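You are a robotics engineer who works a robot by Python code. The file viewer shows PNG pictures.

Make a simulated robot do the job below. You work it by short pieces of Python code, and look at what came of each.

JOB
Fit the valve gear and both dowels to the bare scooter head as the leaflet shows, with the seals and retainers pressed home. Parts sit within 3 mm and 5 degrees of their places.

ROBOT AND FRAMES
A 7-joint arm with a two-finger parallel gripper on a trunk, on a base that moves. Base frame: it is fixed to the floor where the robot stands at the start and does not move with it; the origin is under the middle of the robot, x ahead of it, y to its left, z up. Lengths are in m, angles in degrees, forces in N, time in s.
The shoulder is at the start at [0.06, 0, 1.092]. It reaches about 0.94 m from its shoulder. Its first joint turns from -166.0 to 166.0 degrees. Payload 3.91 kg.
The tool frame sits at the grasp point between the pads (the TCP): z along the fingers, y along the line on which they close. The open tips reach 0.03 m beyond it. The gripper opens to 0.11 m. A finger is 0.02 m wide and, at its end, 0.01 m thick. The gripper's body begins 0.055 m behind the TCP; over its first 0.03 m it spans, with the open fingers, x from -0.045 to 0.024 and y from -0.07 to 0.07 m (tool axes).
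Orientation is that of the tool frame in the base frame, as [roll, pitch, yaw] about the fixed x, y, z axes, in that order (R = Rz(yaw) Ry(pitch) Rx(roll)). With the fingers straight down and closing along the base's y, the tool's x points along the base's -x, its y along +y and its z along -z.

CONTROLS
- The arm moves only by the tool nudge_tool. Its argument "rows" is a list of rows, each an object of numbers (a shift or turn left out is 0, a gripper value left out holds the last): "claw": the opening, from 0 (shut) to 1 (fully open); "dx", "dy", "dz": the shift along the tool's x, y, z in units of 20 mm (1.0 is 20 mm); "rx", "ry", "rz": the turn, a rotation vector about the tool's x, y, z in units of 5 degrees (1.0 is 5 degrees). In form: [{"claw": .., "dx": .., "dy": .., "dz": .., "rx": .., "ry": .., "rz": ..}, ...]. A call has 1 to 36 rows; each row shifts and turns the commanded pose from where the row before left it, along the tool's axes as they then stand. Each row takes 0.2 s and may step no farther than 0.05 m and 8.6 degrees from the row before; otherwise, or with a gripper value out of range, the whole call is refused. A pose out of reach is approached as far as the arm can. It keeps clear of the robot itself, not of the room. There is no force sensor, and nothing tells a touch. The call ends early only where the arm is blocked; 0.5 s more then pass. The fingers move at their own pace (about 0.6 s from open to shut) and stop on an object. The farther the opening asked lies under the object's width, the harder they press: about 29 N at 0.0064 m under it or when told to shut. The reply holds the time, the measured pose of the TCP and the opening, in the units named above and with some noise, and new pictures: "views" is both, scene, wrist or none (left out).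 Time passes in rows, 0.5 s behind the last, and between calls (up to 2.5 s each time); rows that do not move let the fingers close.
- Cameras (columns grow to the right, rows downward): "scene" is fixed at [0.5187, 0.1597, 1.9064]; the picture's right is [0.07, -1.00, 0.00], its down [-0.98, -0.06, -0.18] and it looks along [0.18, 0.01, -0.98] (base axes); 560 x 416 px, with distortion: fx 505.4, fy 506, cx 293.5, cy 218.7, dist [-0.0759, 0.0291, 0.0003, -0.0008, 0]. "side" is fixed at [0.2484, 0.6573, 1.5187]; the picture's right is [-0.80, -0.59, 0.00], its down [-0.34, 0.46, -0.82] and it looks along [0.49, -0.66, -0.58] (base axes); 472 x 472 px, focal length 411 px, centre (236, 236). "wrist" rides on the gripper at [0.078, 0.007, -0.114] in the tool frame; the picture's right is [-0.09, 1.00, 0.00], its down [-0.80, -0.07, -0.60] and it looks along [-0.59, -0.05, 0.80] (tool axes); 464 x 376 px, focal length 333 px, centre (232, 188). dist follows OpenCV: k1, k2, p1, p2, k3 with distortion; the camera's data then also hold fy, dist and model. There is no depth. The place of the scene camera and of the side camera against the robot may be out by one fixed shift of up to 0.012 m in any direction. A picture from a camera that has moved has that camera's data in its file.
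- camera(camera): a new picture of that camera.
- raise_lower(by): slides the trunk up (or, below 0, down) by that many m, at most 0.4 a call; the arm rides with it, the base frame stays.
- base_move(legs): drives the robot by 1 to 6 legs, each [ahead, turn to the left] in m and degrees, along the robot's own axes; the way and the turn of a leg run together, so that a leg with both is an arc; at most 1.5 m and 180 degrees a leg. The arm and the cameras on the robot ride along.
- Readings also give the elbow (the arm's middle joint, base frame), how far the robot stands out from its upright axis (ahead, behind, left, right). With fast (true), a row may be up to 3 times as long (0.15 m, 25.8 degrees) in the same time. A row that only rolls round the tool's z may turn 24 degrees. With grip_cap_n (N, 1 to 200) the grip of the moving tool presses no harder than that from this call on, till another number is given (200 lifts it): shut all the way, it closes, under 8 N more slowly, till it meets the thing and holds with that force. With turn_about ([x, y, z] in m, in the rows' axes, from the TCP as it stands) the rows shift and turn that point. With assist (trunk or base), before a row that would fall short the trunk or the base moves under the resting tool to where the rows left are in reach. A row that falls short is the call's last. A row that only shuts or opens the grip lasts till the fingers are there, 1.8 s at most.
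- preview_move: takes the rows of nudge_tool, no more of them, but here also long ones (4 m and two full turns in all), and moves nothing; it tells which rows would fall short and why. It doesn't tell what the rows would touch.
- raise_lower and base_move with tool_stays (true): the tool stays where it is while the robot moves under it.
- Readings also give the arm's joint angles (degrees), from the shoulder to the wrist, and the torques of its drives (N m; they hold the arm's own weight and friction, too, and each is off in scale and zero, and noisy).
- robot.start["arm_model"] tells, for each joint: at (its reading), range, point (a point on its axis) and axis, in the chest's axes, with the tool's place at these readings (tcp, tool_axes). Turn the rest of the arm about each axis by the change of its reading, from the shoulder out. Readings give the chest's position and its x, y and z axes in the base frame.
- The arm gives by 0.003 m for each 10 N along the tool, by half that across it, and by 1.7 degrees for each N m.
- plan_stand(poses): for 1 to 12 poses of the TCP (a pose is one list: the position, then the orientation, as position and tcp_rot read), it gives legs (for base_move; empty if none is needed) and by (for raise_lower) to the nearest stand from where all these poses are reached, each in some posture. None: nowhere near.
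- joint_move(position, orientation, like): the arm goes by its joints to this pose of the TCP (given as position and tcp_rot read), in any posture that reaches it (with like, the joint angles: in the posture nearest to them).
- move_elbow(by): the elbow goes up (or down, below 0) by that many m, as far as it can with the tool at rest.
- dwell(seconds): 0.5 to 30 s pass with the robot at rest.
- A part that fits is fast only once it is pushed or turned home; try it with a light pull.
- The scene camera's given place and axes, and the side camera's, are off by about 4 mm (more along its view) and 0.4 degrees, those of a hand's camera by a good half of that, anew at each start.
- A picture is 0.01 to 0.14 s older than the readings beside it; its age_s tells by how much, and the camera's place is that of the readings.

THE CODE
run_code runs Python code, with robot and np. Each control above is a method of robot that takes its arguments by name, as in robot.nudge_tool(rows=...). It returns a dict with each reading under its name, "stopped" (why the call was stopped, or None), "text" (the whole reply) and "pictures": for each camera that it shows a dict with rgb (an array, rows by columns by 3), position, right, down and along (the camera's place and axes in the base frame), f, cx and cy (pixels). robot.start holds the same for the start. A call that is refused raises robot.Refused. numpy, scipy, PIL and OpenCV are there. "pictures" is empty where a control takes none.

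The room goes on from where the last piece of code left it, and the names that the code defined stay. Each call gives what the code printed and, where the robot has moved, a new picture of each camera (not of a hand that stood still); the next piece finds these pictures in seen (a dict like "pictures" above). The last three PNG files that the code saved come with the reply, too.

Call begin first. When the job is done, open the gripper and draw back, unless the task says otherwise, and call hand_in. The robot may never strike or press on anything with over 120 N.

Request:
begin()

```text
The code runs in /workdir/runs/start0.
t: 0.0
position: [0.4099, -0.2344, 1.1839]
tcp_rot: [180.0, 0.0, 179.9]
opening: 0.11
joint angles: [32.6, 6.0, -1.3, 102.8, 0.2, 71.1, -33.9]
joint torques: [0.08, -10.65, 0.16, -8.57, -0.06, 0.11, 0.09]
elbow: [0.1254, -0.0436, 1.4669]
trunk travel left (down, up): [-0.537, 0.073]
robot x, y, heading: [0.0011, -0.0017, 0.2]
stands out: [0.464, 0.25, 0.258, 0.304]
chest position: [0.0001, -0.0003, 1.092]
chest axes: [[1.0, 0.0, 0.0], [0.0, 1.0, 0.0], [0.0, 0.0, 1.0]]
at 0 s; pictures: scene, wrist, side
```

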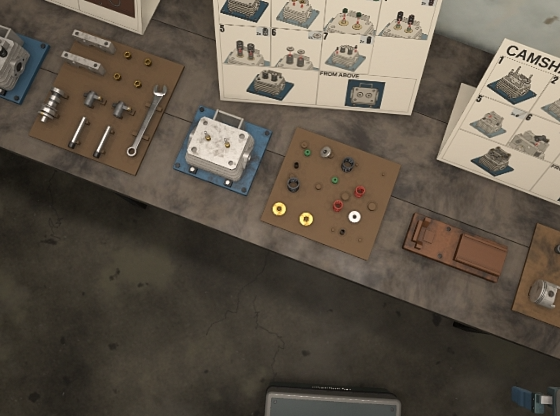

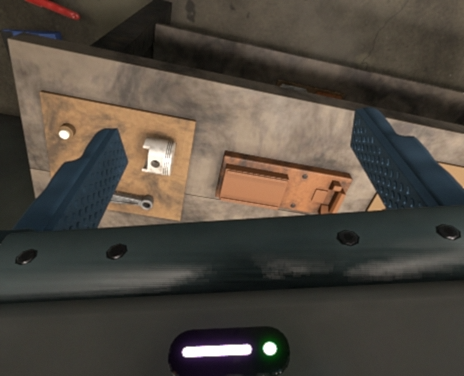

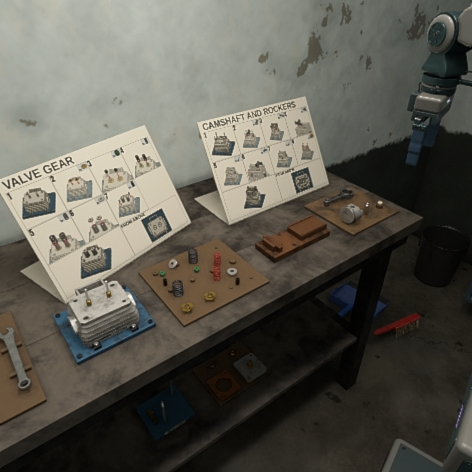

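```python
import pprint, cv2, os
from PIL import Image
s=robot.start
for k,v in s.items():
    if k!='pictures': print(k, v)
for k,p in s['pictures'].items():
    print(k,{a:(b if a!='rgb' else b.shape) for a,b in p.items()})
def up(rgb,box,sc,name):
    x0,y0,x1,y1=box
    im=Image.fromarray(rgb[y0:y1,x0:x1]).resize((int((x1-x0)*sc),int((y1-y0)*sc)),Image.LANCZOS); im.save(name)
up(s['pictures']['scene']['rgb'],(160,0,460,280),4,'a.png')
up(s['pictures']['side']['rgb'],(0,110,280,380),4,'b.png')
print(os.getcwd(),os.listdir('.'))
print([m for m in dir(robot) if not m.startswith('_')])
```

```text
stopped None
text t: 0.0
position: [0.4099, -0.2344, 1.1839]
tcp_rot: [180.0, 0.0, 179.9]
opening: 0.11
joint angles: [32.6, 6.0, -1.3, 102.8, 0.2, 71.1, -33.9]
joint torques: [0.08, -10.65, 0.16, -8.57, -0.06, 0.11, 0.09]
elbow: [0.1254, -0.0436, 1.4669]
trunk travel left (down, up): [-0.537, 0.073]
robot x, y, heading: [0.0011, -0.0017, 0.2]
stands out: [0.464, 0.25, 0.258, 0.304]
chest position: [0.0001, -0.0003, 1.092]
chest axes: [[1.0, 0.0, 0.0], [0.0, 1.0, 0.0], [0.0, 0.0, 1.0]]
t 0.0
position [0.4099, -0.2344, 1.1839]
tcp_rot [180.0, 0.0, 179.9]
opening 0.11
joint angles [32.6, 6.0, -1.3, 102.8, 0.2, 71.1, -33.9]
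joint torques [0.08, -10.65, 0.16, -8.57, -0.06, 0.11, 0.09]
elbow [0.1254, -0.0436, 1.4669]
trunk travel left (down, up) [-0.537, 0.073]
robot x, y, heading [0.0011, -0.0017, 0.2]
stands out [0.464, 0.25, 0.258, 0.304]
chest position [0.0001, -0.0003, 1.092]
chest axes [[1.0, 0.0, 0.0], [0.0, 1.0, 0.0], [0.0, 0.0, 1.0]]
arm_model {'at': [32.61, 6.0, -1.25, 102.82, 0.17, 71.14, -33.87], 'range': [[-164.0, 164.0], [-84.0, 118.0], [-147.0, 147.0], [2.0, 147.0], [-164.0, 164.0], [-115.0, 115.0], [-172.0, 172.0]], 'point': [[0.06, 0.0, -0.1599], [0.06, 0.0, 0.0001], [0.07, -0.0064, 0.1134], [0.1246, -0.0424, 0.374], [0.2228, -0.1082, 0.3737], [0.4098, -0.2339, 0.2969], [0.4098, -0.2339, 0.2269]], 'axis': [[0.0, 0.0, -1.0], [0.539, 0.8423, 0.0], [0.088, -0.0563, 0.9945], [0.5571, 0.8304, -0.0023], [0.7856, -0.528, -0.3225], [0.5579, 0.8299, 0.0005], [0.0009, 0.0, -1.0]], 'slides': [False, False, False, False, False, False, False], 'tcp': [0.4099, -0.2339, 0.0919], 'tool_axes': [[-1.0, 0.0008, -0.0009], [0.0008, 1.0, 0.0], [0.0009, 0.0, -1.0]]}
scene {'position': array([0.5187, 0.1597, 1.9064]), 'right': array([ 0.0659, -0.9978,  0.    ]), 'down': array([-0.9824, -0.0649, -0.1754]), 'along': array([ 0.1751,  0.0116, -0.9845]), 'f': 505.4, 'cx': 293.5, 'cy': 218.7, 'fy': 506.0, 'dist': array([-0.0759,  0.0291,  0.0003, -0.0008,  0.    ]), 'model': 'radial', 'age_s': 0.053, 'rgb': (416, 560, 3)}
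wrist {'position': array([ 0.3318, -0.2272,  1.2986]), 'right': array([8.99e-02, 9.96e-01, 5.00e-04]), 'down': array([ 0.8007, -0.0726,  0.5945]), 'along': array([ 0.5922, -0.053 , -0.804 ]), 'f': 332.9, 'cx': 232.0, 'cy': 188.0, 'age_s': 0.039, 'rgb': (376, 464, 3)}
side {'position': array([0.2484, 0.6573, 1.5187]), 'right': array([-0.8041, -0.5944,  0.    ]), 'down': array([-0.3419,  0.4626, -0.818 ]), 'along': array([ 0.4862, -0.6578, -0.5752]), 'f': 411.0, 'cx': 236.0, 'cy': 236.0, 'age_s': 0.036, 'rgb': (472, 472, 3)}
/workdir/runs/start0 ['now.json', '.link', '.new', 'a.png', '.mark', '.shown', 'printed.txt', 'pics', 'b.png']
['Refused', 'start']
at 0 s; pictures: a.png, b.png
```

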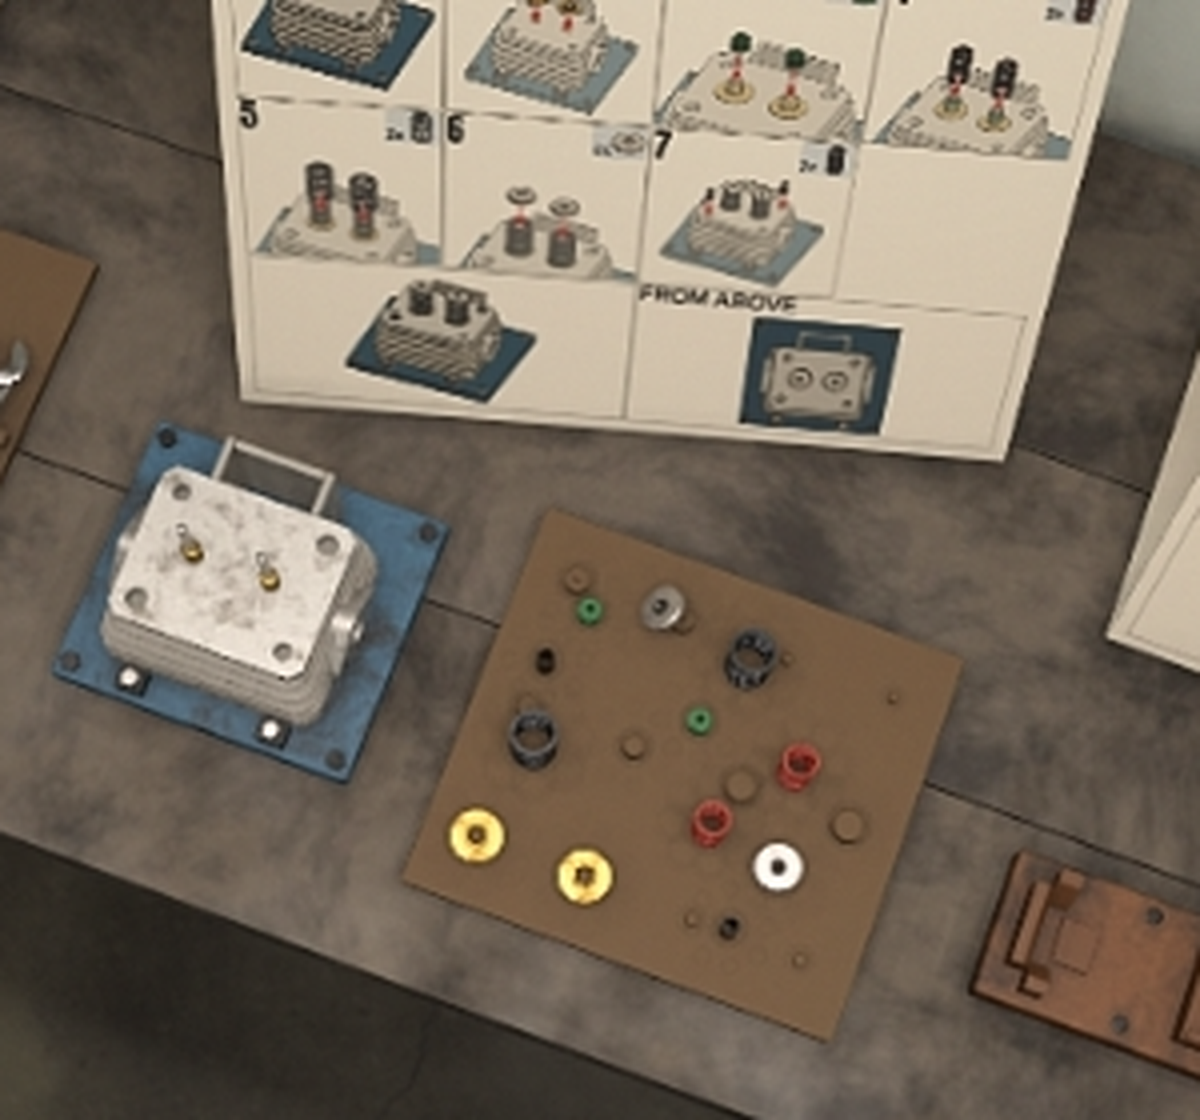

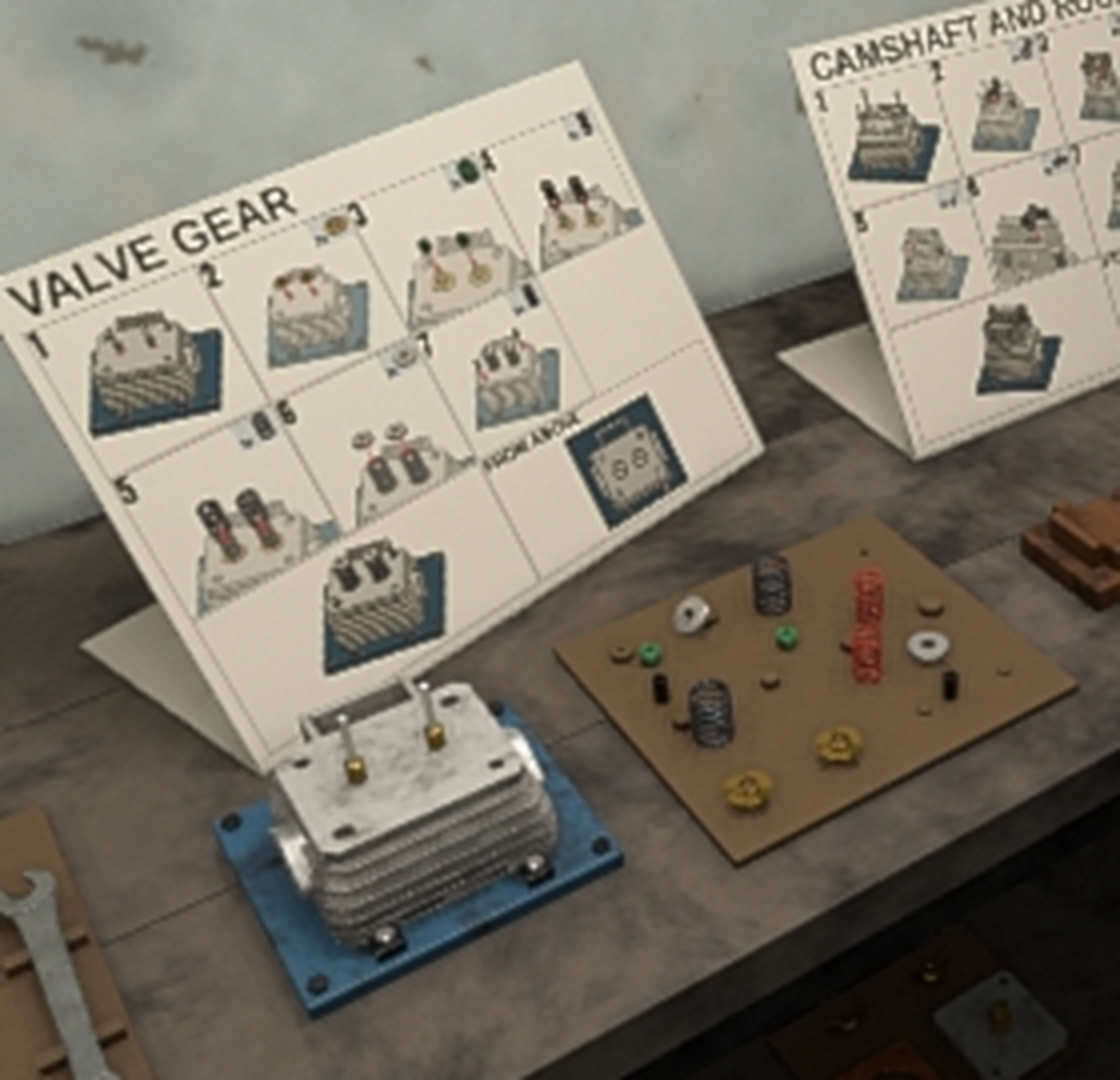

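```python
from scipy.spatial.transform import Rotation as Rot
def ray(p,u,v):
    fy=p.get('fy',p['f'])
    if 'dist' in p:
        K=np.array([[p['f'],0,p['cx']],[0,fy,p['cy']],[0,0,1.]])
        x,y=cv2.undistortPoints(np.array([[[u,v]]],float),K,np.array(p['dist'],float))[0,0]
    else:
        x,y=(u-p['cx'])/p['f'],(v-p['cy'])/fy
    d=x*np.array(p['right'])+y*np.array(p['down'])+np.array(p['along'])
    return np.array(p['position'],float),d/np.linalg.norm(d)
def proj(p,X):
    X=np.atleast_2d(X)-np.array(p['position'])
    c=np.stack([X@p['right'],X@p['down'],X@p['along']],1)
    x,y=c[:,0]/c[:,2],c[:,1]/c[:,2]
    if 'dist' in p:
        k1,k2,p1,p2,k3=p['dist']; r2=x*x+y*y; f=1+k1*r2+k2*r2*r2+k3*r2**3
        x,y=x*f+2*p1*x*y+p2*(r2+2*x*x), y*f+p1*(r2+2*y*y)+2*p2*x*y
    return np.stack([p['cx']+p['f']*x,p['cy']+p.get('fy',p['f'])*y],1).squeeze()
def tri(obs):
    A=np.zeros((3,3));b=np.zeros(3);rs=[]
    for p,u,v in obs:
        o,d=ray(p,u,v);M=np.eye(3)-np.outer(d,d);A+=M;b+=M@o;rs.append((o,M))
    X=np.linalg.solve(A,b)
    return X,[round(float(np.linalg.norm(M@(X-o))),4) for o,M in rs]
def onz(p,u,v,z):
    o,d=ray(p,u,v);return o+d*(z-o[2])/d[2]
np.set_printoptions(precision=4,suppress=True)
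SC=s['pictures']['scene'];SD=s['pictures']['side']
def A(x,y):return (SC,160+x/4-.5,y/4-.5)
def B(x,y):return (SD,x/4-.5,110+y/4-.5)
for n,a,b in [('seat1',(477,835),(748,790)),('seat2',(585,876),(838,745)),('seal1',(590,609),(651,653)),('seal2',(699,720),(786,636)),('ret1',(662,608),(691,614)),('ret2',(778,866),(927,646)),
 ('matc',(404,880),(738,862)),('matc',(830,1040),(1078,686)),('matc',(962,660),(872,516)),('matc',(552,510),(555,652)),
 ('guide1',(191,549),(355,768)),('guide2',(268,578),(434,736)),('tip1',(182,529),(343,720)),('tip2',(262,558),(424,686)),('h1',(136,599),(344,832)),('h2',(283,651),(500,764)),('h3',(327,545),(452,699)),('h4',(181,490),(301,763)),
 ('dow1',(545,660),(660,688)),('dow2',(729,928),(950,686)),('leafl',(243,400),(266,775)),('leafr',(1004,460),(764,450))]:
    print(n,*tri([A(*a),B(*b)]))
```

```text
seat1 [0.7208 0.203  0.8748] [0.0016, 0.0016]
seat2 [0.7034 0.146  0.8746] [0.001, 0.001]
seal1 [0.8466 0.1515 0.8744] [0.002, 0.002]
seal2 [0.7902 0.0911 0.875 ] [0.0013, 0.0013]
ret1 [0.8485 0.1137 0.8791] [0.0017, 0.0017]
ret2 [0.7155 0.0462 0.8739] [0.0009, 0.0009]
matc [0.696  0.2396 0.866 ] [0.0019, 0.0019]
matc [0.6274 0.014  0.8651] [0.0013, 0.0013]
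matc [ 0.835  -0.0486  0.8662] [0.0015, 0.0015]
matc [0.9059 0.1758 0.8618] [0.0013, 0.0013]
guide1 [0.8445 0.3535 0.9378] [0.0026, 0.0026]
guide2 [0.8324 0.3138 0.9364] [0.0023, 0.0023]
tip1 [0.8438 0.3527 0.9699] [0.0022, 0.0022]
tip2 [0.8318 0.3126 0.9698] [0.0019, 0.0019]
h1 [0.8192 0.3804 0.9305] [0.0022, 0.0022]
h2 [0.7964 0.3035 0.9294] [0.003, 0.003]
h3 [0.8532 0.2863 0.9309] [0.0025, 0.0025]
h4 [0.8783 0.3633 0.9295] [0.0027, 0.0027]
dow1 [0.8162 0.1737 0.8779] [0.0017, 0.0017]
dow2 [0.6807 0.0703 0.877 ] [0.0011, 0.0011]
leafl [0.9566 0.3481 0.8636] [0.0031, 0.0031]
leafr [ 0.9514 -0.0693  0.864 ] [0.001, 0.001]
at 0 s; pictures: none, as the robot has not moved
```

```python
for uv in [(0,150),(160,208),(330,273),(555,356)]:
    print(onz(SC,*uv,0.862))
print('base',onz(SC,270,390,0.3),onz(SC,395,390,0.3))
print(robot.plan_stand(poses=[[0.84,0.33,0.96,180,0,163],[0.70,0.05,0.89,180,0,163],[0.85,0.15,0.89,180,0,163],[0.84,0.33,1.1,180,0,163]]))
r=robot.camera(camera='scene'); print(r.keys()); print(r['text'])
print(open('now.json').read()[:1500])
```

```text
[0.8153 0.8272 0.862 ]
[0.7088 0.4555 0.862 ]
[0.596  0.0894 0.862 ]
[ 0.455  -0.3819  0.862 ]
base [0.2675 0.2153 0.3   ] [ 0.2913 -0.1686  0.3   ]
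{'stopped': None, 'text': 'legs: [[0.0, 14.0], [0.3092, 0.0], [0.0, -14.0]]\nby: 0.0', 'legs': [[0.0, 14.0], [0.3092, 0.0], [0.0, -14.0]], 'by': 0.0, 'pictures': {}}
dict_keys(['stopped', 'text', 'taken', 'pictures'])
taken
{"scene": "pics/001_scene", "wrist": "pics/001_wrist", "side": "pics/001_side"}
at 0 s; pictures: scene, wrist, side
```

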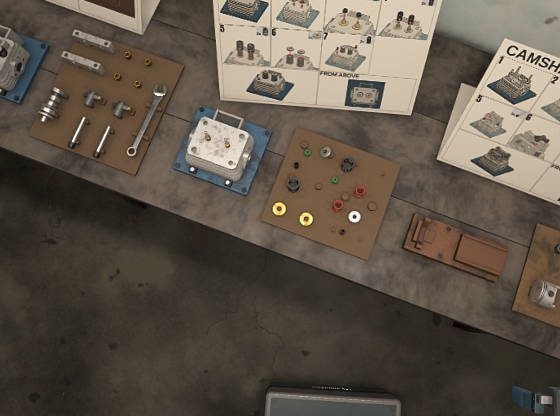

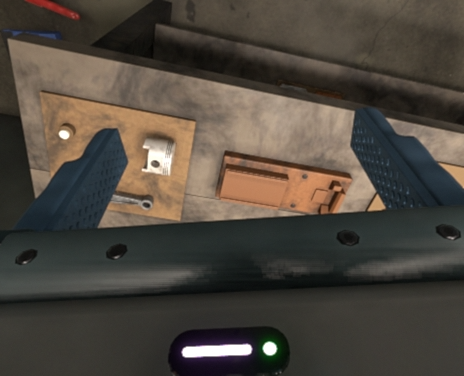

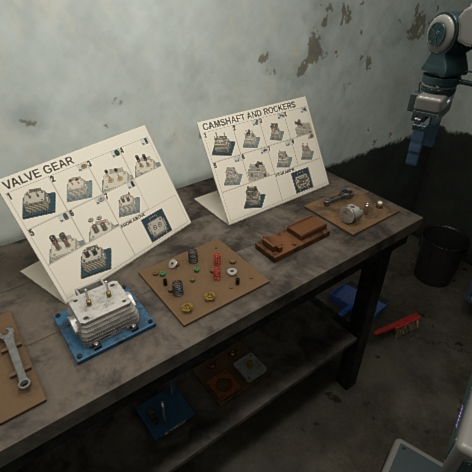

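```python
r=robot.base_move(legs=[[0,47],[0.33,0],[0,-60]])
print(r['text'])
```

```text
t: 7.0
position: [0.5712, -0.0742, 1.1841]
tcp_rot: [-180.0, 0.1, 167.1]
opening: 0.11
joint angles: [32.6, 6.0, -1.3, 102.8, 0.2, 71.1, -33.9]
joint torques: [-0.48, -11.39, 0.29, -8.11, -0.17, 0.05, 0.02]
elbow: [0.3381, 0.1745, 1.466]
trunk travel left (down, up): [-0.537, 0.073]
robot x, y, heading: [0.2264, 0.2433, -12.7]
stands out: [0.464, 0.25, 0.258, 0.304]
chest position: [0.225, 0.2454, 1.0921]
chest axes: [[0.9749, -0.2225, 0.0], [0.2225, 0.9749, -0.0001], [0.0, 0.0, 1.0]]
at 7 s; pictures: scene, wrist, side
```

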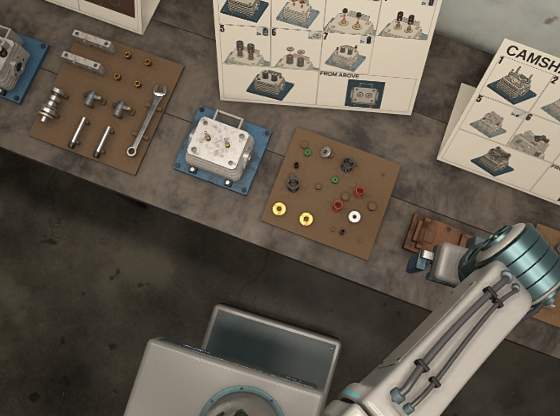

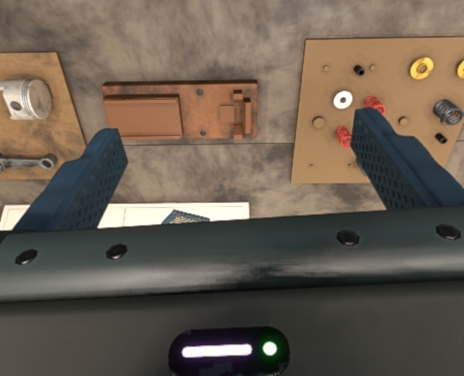

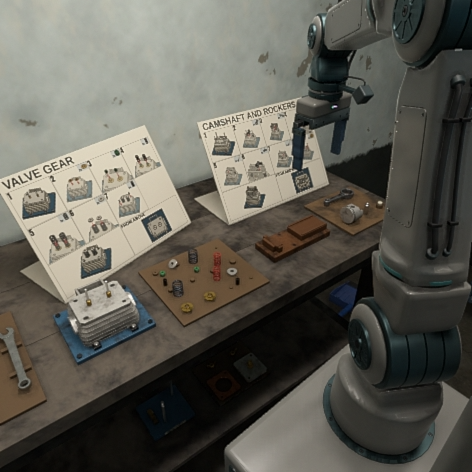

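```python
P5=tri([A(248,113),B(127,490)]);P7=tri([A(662,146),B(427,345)]);P6=tri([A(455,130),B(285,414)])
print(P5,P6,P7)
L0=np.array([0.9566,0.3481,0.8636]);L1=np.array([0.9514,-0.0693,0.864])
nl=np.cross(L1-L0,P6[0]-L0);nl/=np.linalg.norm(nl);print(nl)
o,d=ray(SD,145,126);print(o+d*((L0-o)@nl)/(d@nl))
def RR(rot): return Rot.from_euler('xyz',rot,degrees=True).as_matrix()
def Rd(yaw,tilt=0,roll=0):
    # yaw: heading of the tool's -x (0 = base +x); tilt>0: fingers lean ahead
    return Rot.from_euler('z',yaw,degrees=True).as_matrix()@Rot.from_euler('y',-tilt,degrees=True).as_matrix()@Rot.from_euler('x',roll,degrees=True).as_matrix()@np.diag([-1.,1,-1])
class St: pass
S=St(); S.p=np.array(r['position']);S.R=RR(r['tcp_rot']);S.claw=1.0;S.last=r;S.log=[]
def mkrows(p0,R0,p1,R1,step=0.04,astep=7.0,claw=None):
    rv=Rot.from_matrix(R0.T@R1).as_rotvec()
    n=int(max(1,np.ceil(np.linalg.norm(p1-p0)/step-1e-9),np.ceil(np.degrees(np.linalg.norm(rv))/astep)))
    rows=[];R=R0.copy()
    for i in range(n):
        d=R.T@((p1-p0)/n)/0.02; a=np.degrees(rv/n)/5
        row=dict(dx=float(d[0]),dy=float(d[1]),dz=float(d[2]),rx=float(a[0]),ry=float(a[1]),rz=float(a[2]))
        if claw is not None: row['claw']=float(claw)
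        rows.append(row);R=R@Rot.from_rotvec(rv/n).as_matrix()
    return rows
def show(r):
    p=np.array(r['position']);e=np.degrees(Rot.from_matrix(RR(r['tcp_rot'])@S.R.T).as_rotvec())
    print('t',r['t'],'pos',p,'err mm',np.round((p-S.p)*1000,1),'rot err',np.round(e,1),'open',r['opening'],'stop',r['stopped'])
def go(p=None,R=None,step=0.04,astep=7.0,claw=None,views=None,quiet=False,hold=0,**kw):
    p=S.p.copy() if p is None else np.array(p,float);R=S.R if R is None else R
    rows=mkrows(S.p,S.R,p,R,step,astep,claw)+[dict(dx=0.0)]*hold
    while rows:
        ch,rows=rows[:36],rows[36:]
        a=dict(rows=ch,**kw)
        if views and not rows:a['views']=views
        r=robot.nudge_tool(**a);S.last=r
        if r['stopped']:
            print('STOPPED',r['text']);S.p=np.array(r['position']);S.R=RR(r['tcp_rot']);raise RuntimeError('stopped')
    S.p=p;S.R=R
    if claw is not None:S.claw=claw
    if not quiet:show(r)
    return r
def prev(p,R):
    return robot.preview_move(rows=mkrows(S.p,S.R,np.array(p,float),R))['text']
print(prev([0.74,0.14,1.15],Rd(0,30)))
```

```text
(array([1.0422, 0.3329, 1.0148]), [0.0024, 0.0024]) (array([1.0414, 0.2329, 1.013 ]), [0.0011, 0.0011]) (array([1.0388, 0.132 , 1.0138]), [0.0013, 0.0013])
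[-0.8659  0.0113  0.5001]
[ 1.0981 -0.0735  1.1181]
every row is in reach
at 7 s; pictures: scene, wrist, side
```

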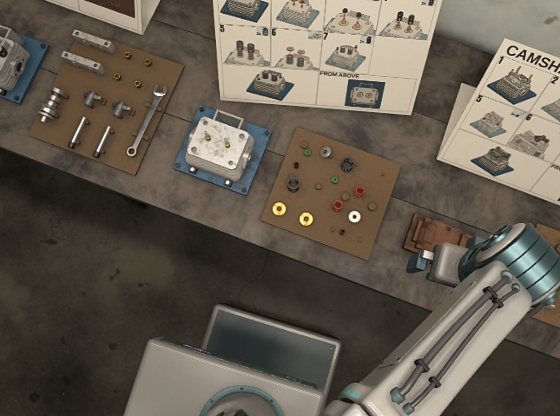

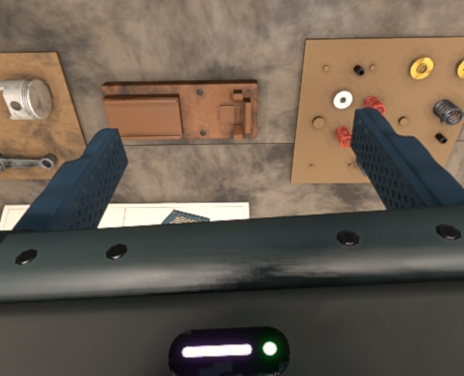

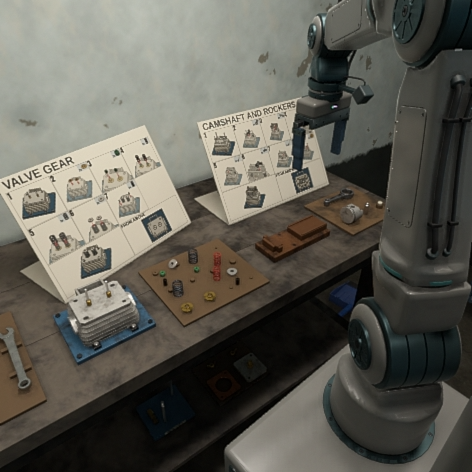

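```python
CAM=np.array([0.078,0.007,-0.114])
go([0.72,0.14,1.17],Rd(0,20))
R=Rd(0,35)
pics=[]
def wp(): return robot.camera(camera='wrist')['pictures']['wrist']
ex=(L1-L0)/np.linalg.norm(L1-L0);ey=np.cross(nl,ex); 
if ey[2]<0: ey=-ey
def rect(p,a0,a1,b0,b1,sc,name):
    aa,bb=np.meshgrid(np.arange(a0,a1,1/sc),np.arange(b1,b0,-1/sc))
    X=L0+aa[...,None]*ex+bb[...,None]*ey
    uv=proj(p,X.reshape(-1,3)).reshape(*aa.shape,2).astype(np.float32)
    im=cv2.remap(p['rgb'],uv[...,0],uv[...,1],cv2.INTER_CUBIC)
    if name:Image.fromarray(im).save(name)
    return im
go(np.array([0.76,0.14,1.19])-R@CAM,R)
p=wp();rect(p,-0.01,0.43,-0.01,0.31,3000,'a.png');
```

```text
t 9.5 pos [0.7206 0.1396 1.1696] err mm [ 0.6 -0.4 -0.4] rot err [ 0.   0.1 -0.2] open 0.11 stop None
t 11.0 pos [0.8913 0.1312 1.1421] err mm [ 2.  -1.8  0.7] rot err [ 0.2  0.2 -0.1] open 0.11 stop None
at 11 s; pictures: scene, wrist, side, a.png
```

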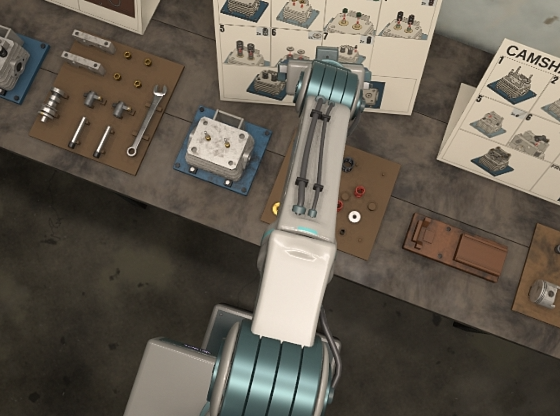

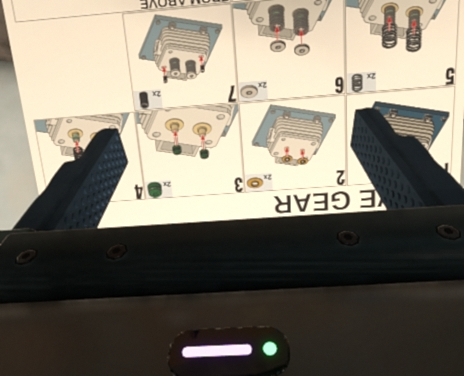

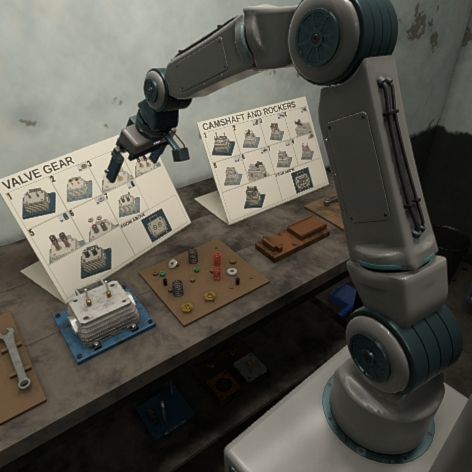

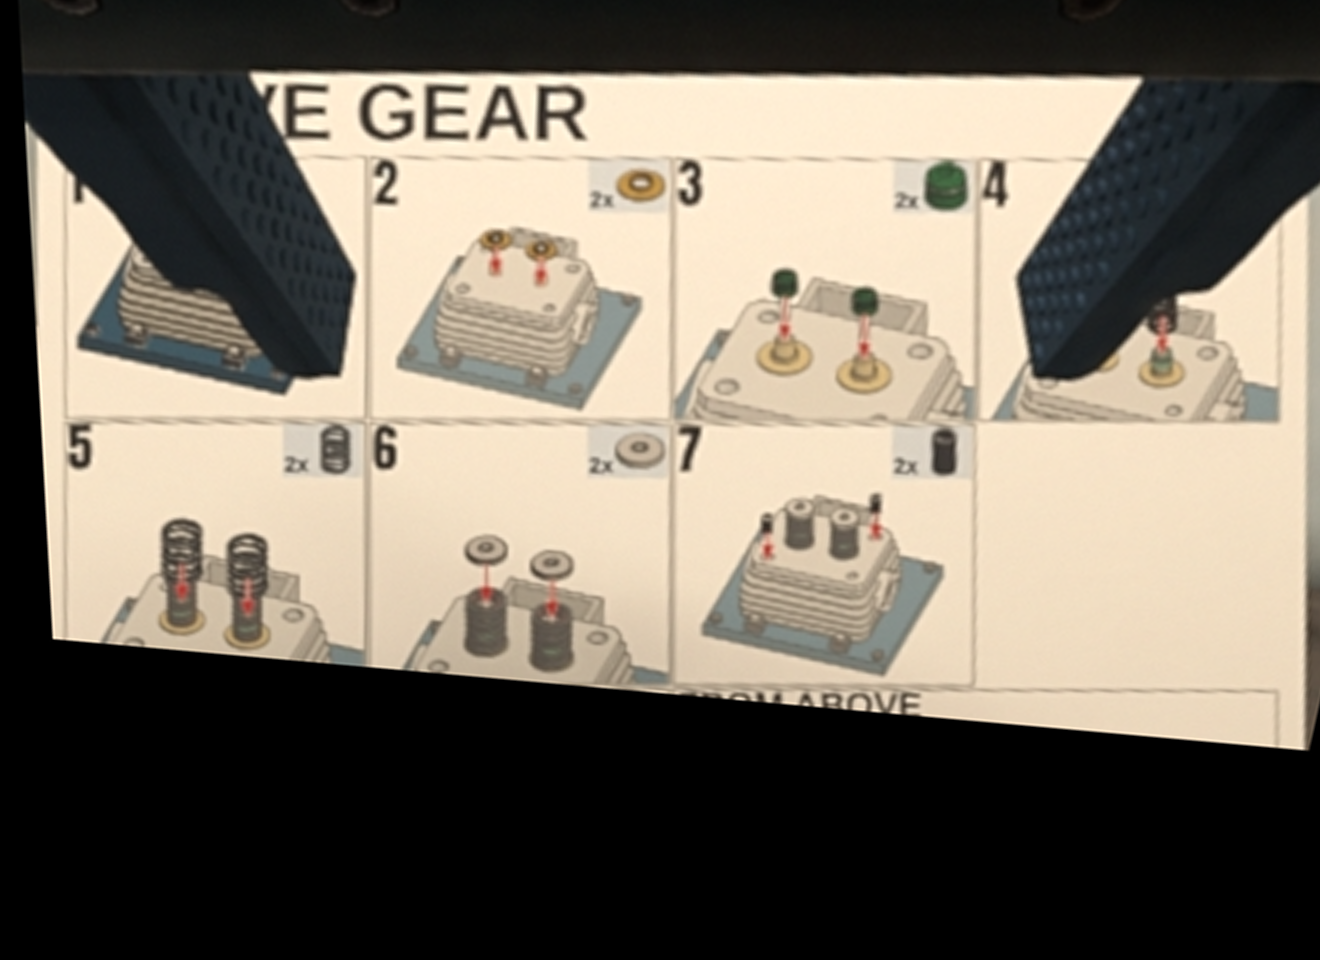

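```python
def leafview(a,b,dist,tilt,name,w=0.12,h=0.075):
    X=L0+a*ex+b*ey
    R=Rd(0,tilt); ang=np.radians(tilt+21)
    c=X-dist*np.array([np.sin(ang),0,-np.cos(ang)])
    t=c-R@CAM
    print('clear',(t+0.03*R[:,2]-L0)@nl,t)
    go(t,R)
    rect(wp(),a-w,a+w,b-h,b+h,5500,name)
leafview(0.31,0.19,0.24,35,'a.png')
leafview(0.12,0.17,0.24,35,'b.png')
leafview(0.27,0.08,0.24,25,'c.png')
```

```text
clear 0.07586312902134693 [0.9781 0.0301 1.114 ]
t 12.8 pos [0.9794 0.0306 1.1157] err mm [1.3 0.5 1.7] rot err [ 0.2  0.1 -0.3] open 0.11 stop None
clear 0.07586312902134691 [0.9704 0.2202 1.0965]
t 14.3 pos [0.9695 0.22   1.1006] err mm [-0.9 -0.2  4.1] rot err [ 0.1  0.1 -0.4] open 0.11 stop None
clear 0.07009670612313107 [0.9395 0.0707 1.0295]
t 15.8 pos [0.9397 0.0719 1.0303] err mm [0.2 1.2 0.8] rot err [-0.1  0.2  0.2] open 0.11 stop None
at 16 s; pictures: scene, wrist, side, a.png, b.png, c.png
```

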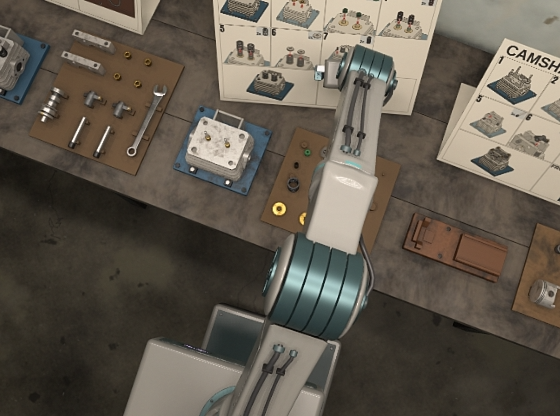

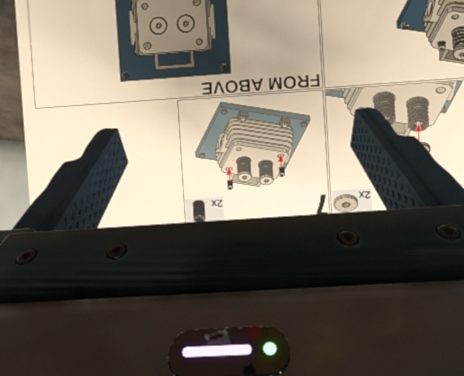

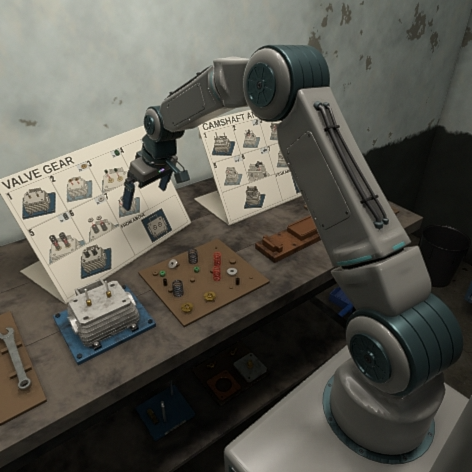

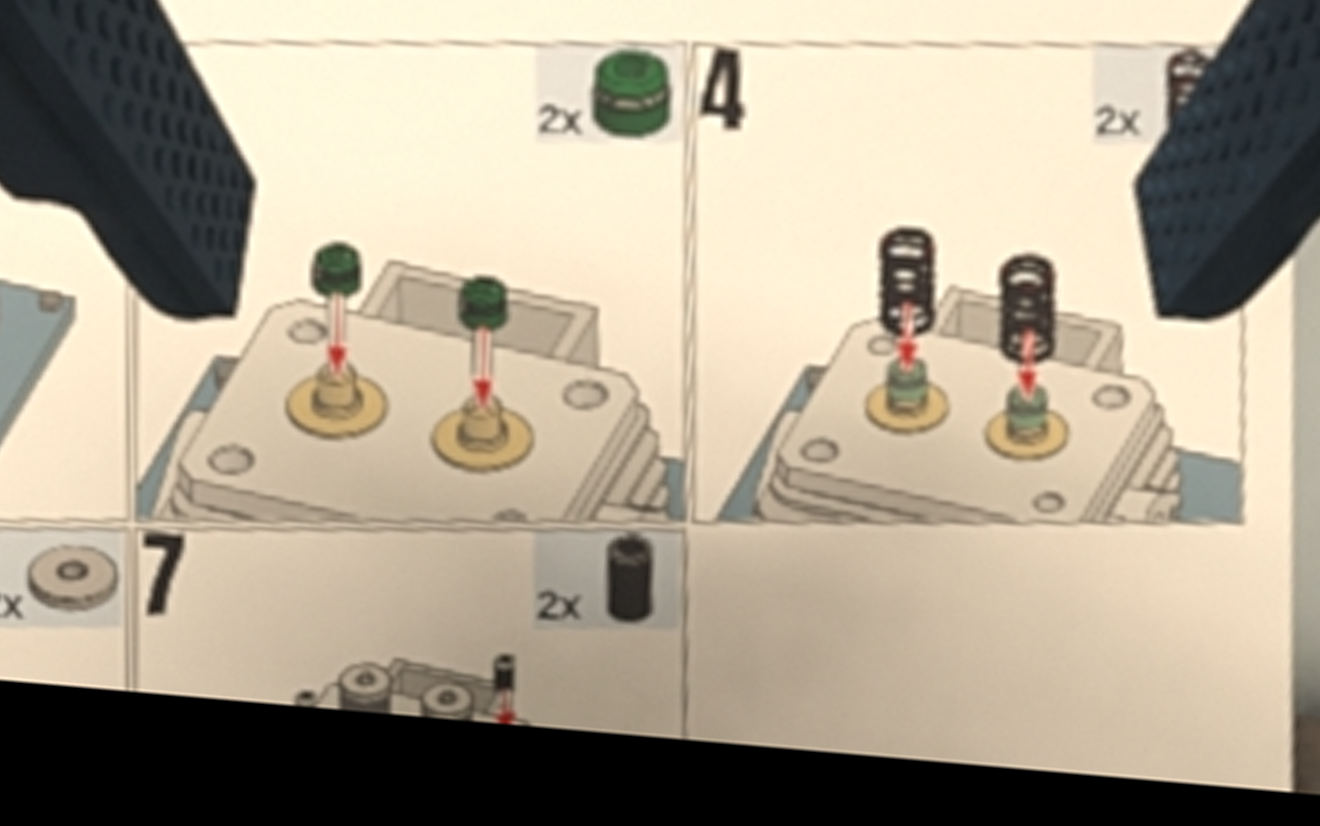

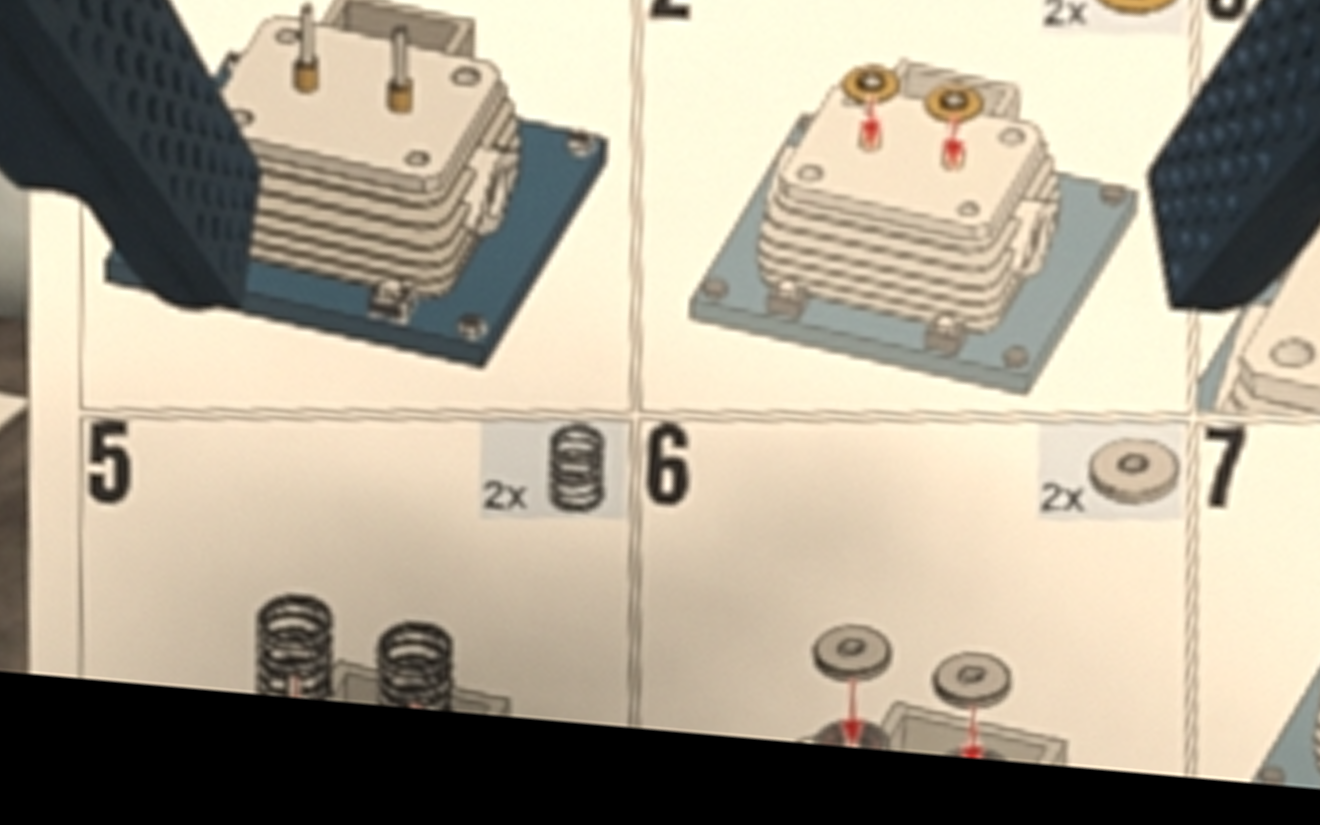

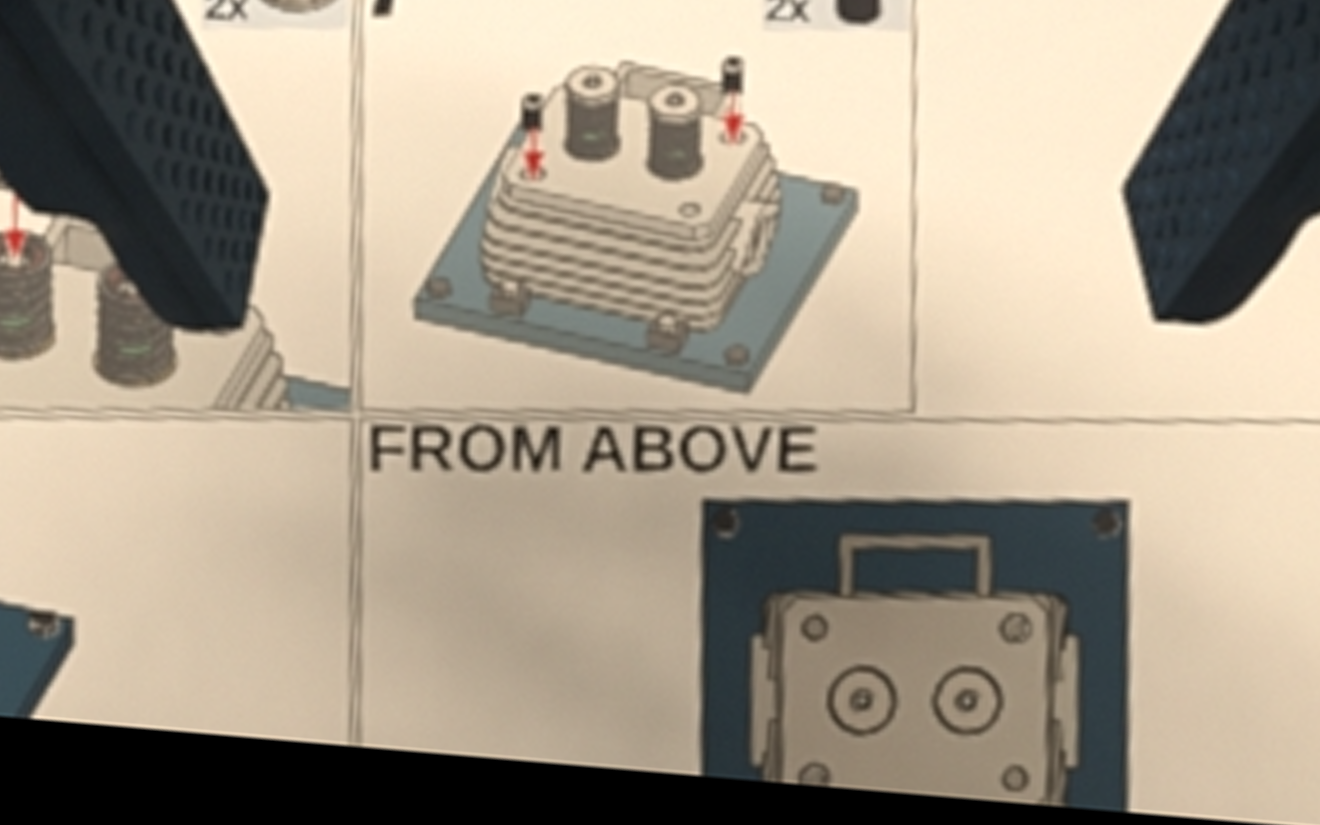

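```python
V={}
def look(name,X,yaw,tilt,dist,ang=19,save=None,sc=3,roll=0):
    R=Rd(yaw,tilt,roll)
    a=np.radians(ang); dirt=np.array([-np.sin(a),-0.04,np.cos(a)])
    c=np.array(X)-dist*(R@dirt); t=c-R@CAM
    assert t[2]>0.94,t
    r=go(t,R,hold=2); p=wp(); p['tcp']=np.array(r['position']);p['rot']=r['tcp_rot'];V[name]=p
    if save: sv(p,save,sc)
    return p
def sv(p,name,sc=3,box=(0,0,464,230)):
    up(p['rgb'],box,sc,name)
go([0.82,0.1,1.06],Rd(-10,0))
look('m1',[0.77,0.11,0.87],-17,-12,0.33,save='a.png')
look('m2',[0.83,0.13,0.87],-17,0,0.23,save='b.png')
look('m3',[0.72,0.12,0.87],-17,0,0.24,save='c.png')
```

```text
t 17.1 pos [0.8188 0.1004 1.0598] err mm [-1.2  0.4 -0.2] rot err [ 0.3 -0.2 -0.1] open 0.11 stop None
t 17.9 pos [0.7829 0.1137 1.0708] err mm [-0.7  1.4  1. ] rot err [-0.1 -0.1  0.1] open 0.11 stop None
t 19.2 pos [0.8348 0.1341 0.9733] err mm [ 1.2  2.9 -0.2] rot err [-0.1  0.3  0.1] open 0.11 stop None
t 20.4 pos [0.7246 0.1253 0.9835] err mm [4.  2.8 0.6] rot err [-0.1  0.2  0.1] open 0.11 stop None
at 20 s; pictures: scene, wrist, side, a.png, b.png, c.png
```

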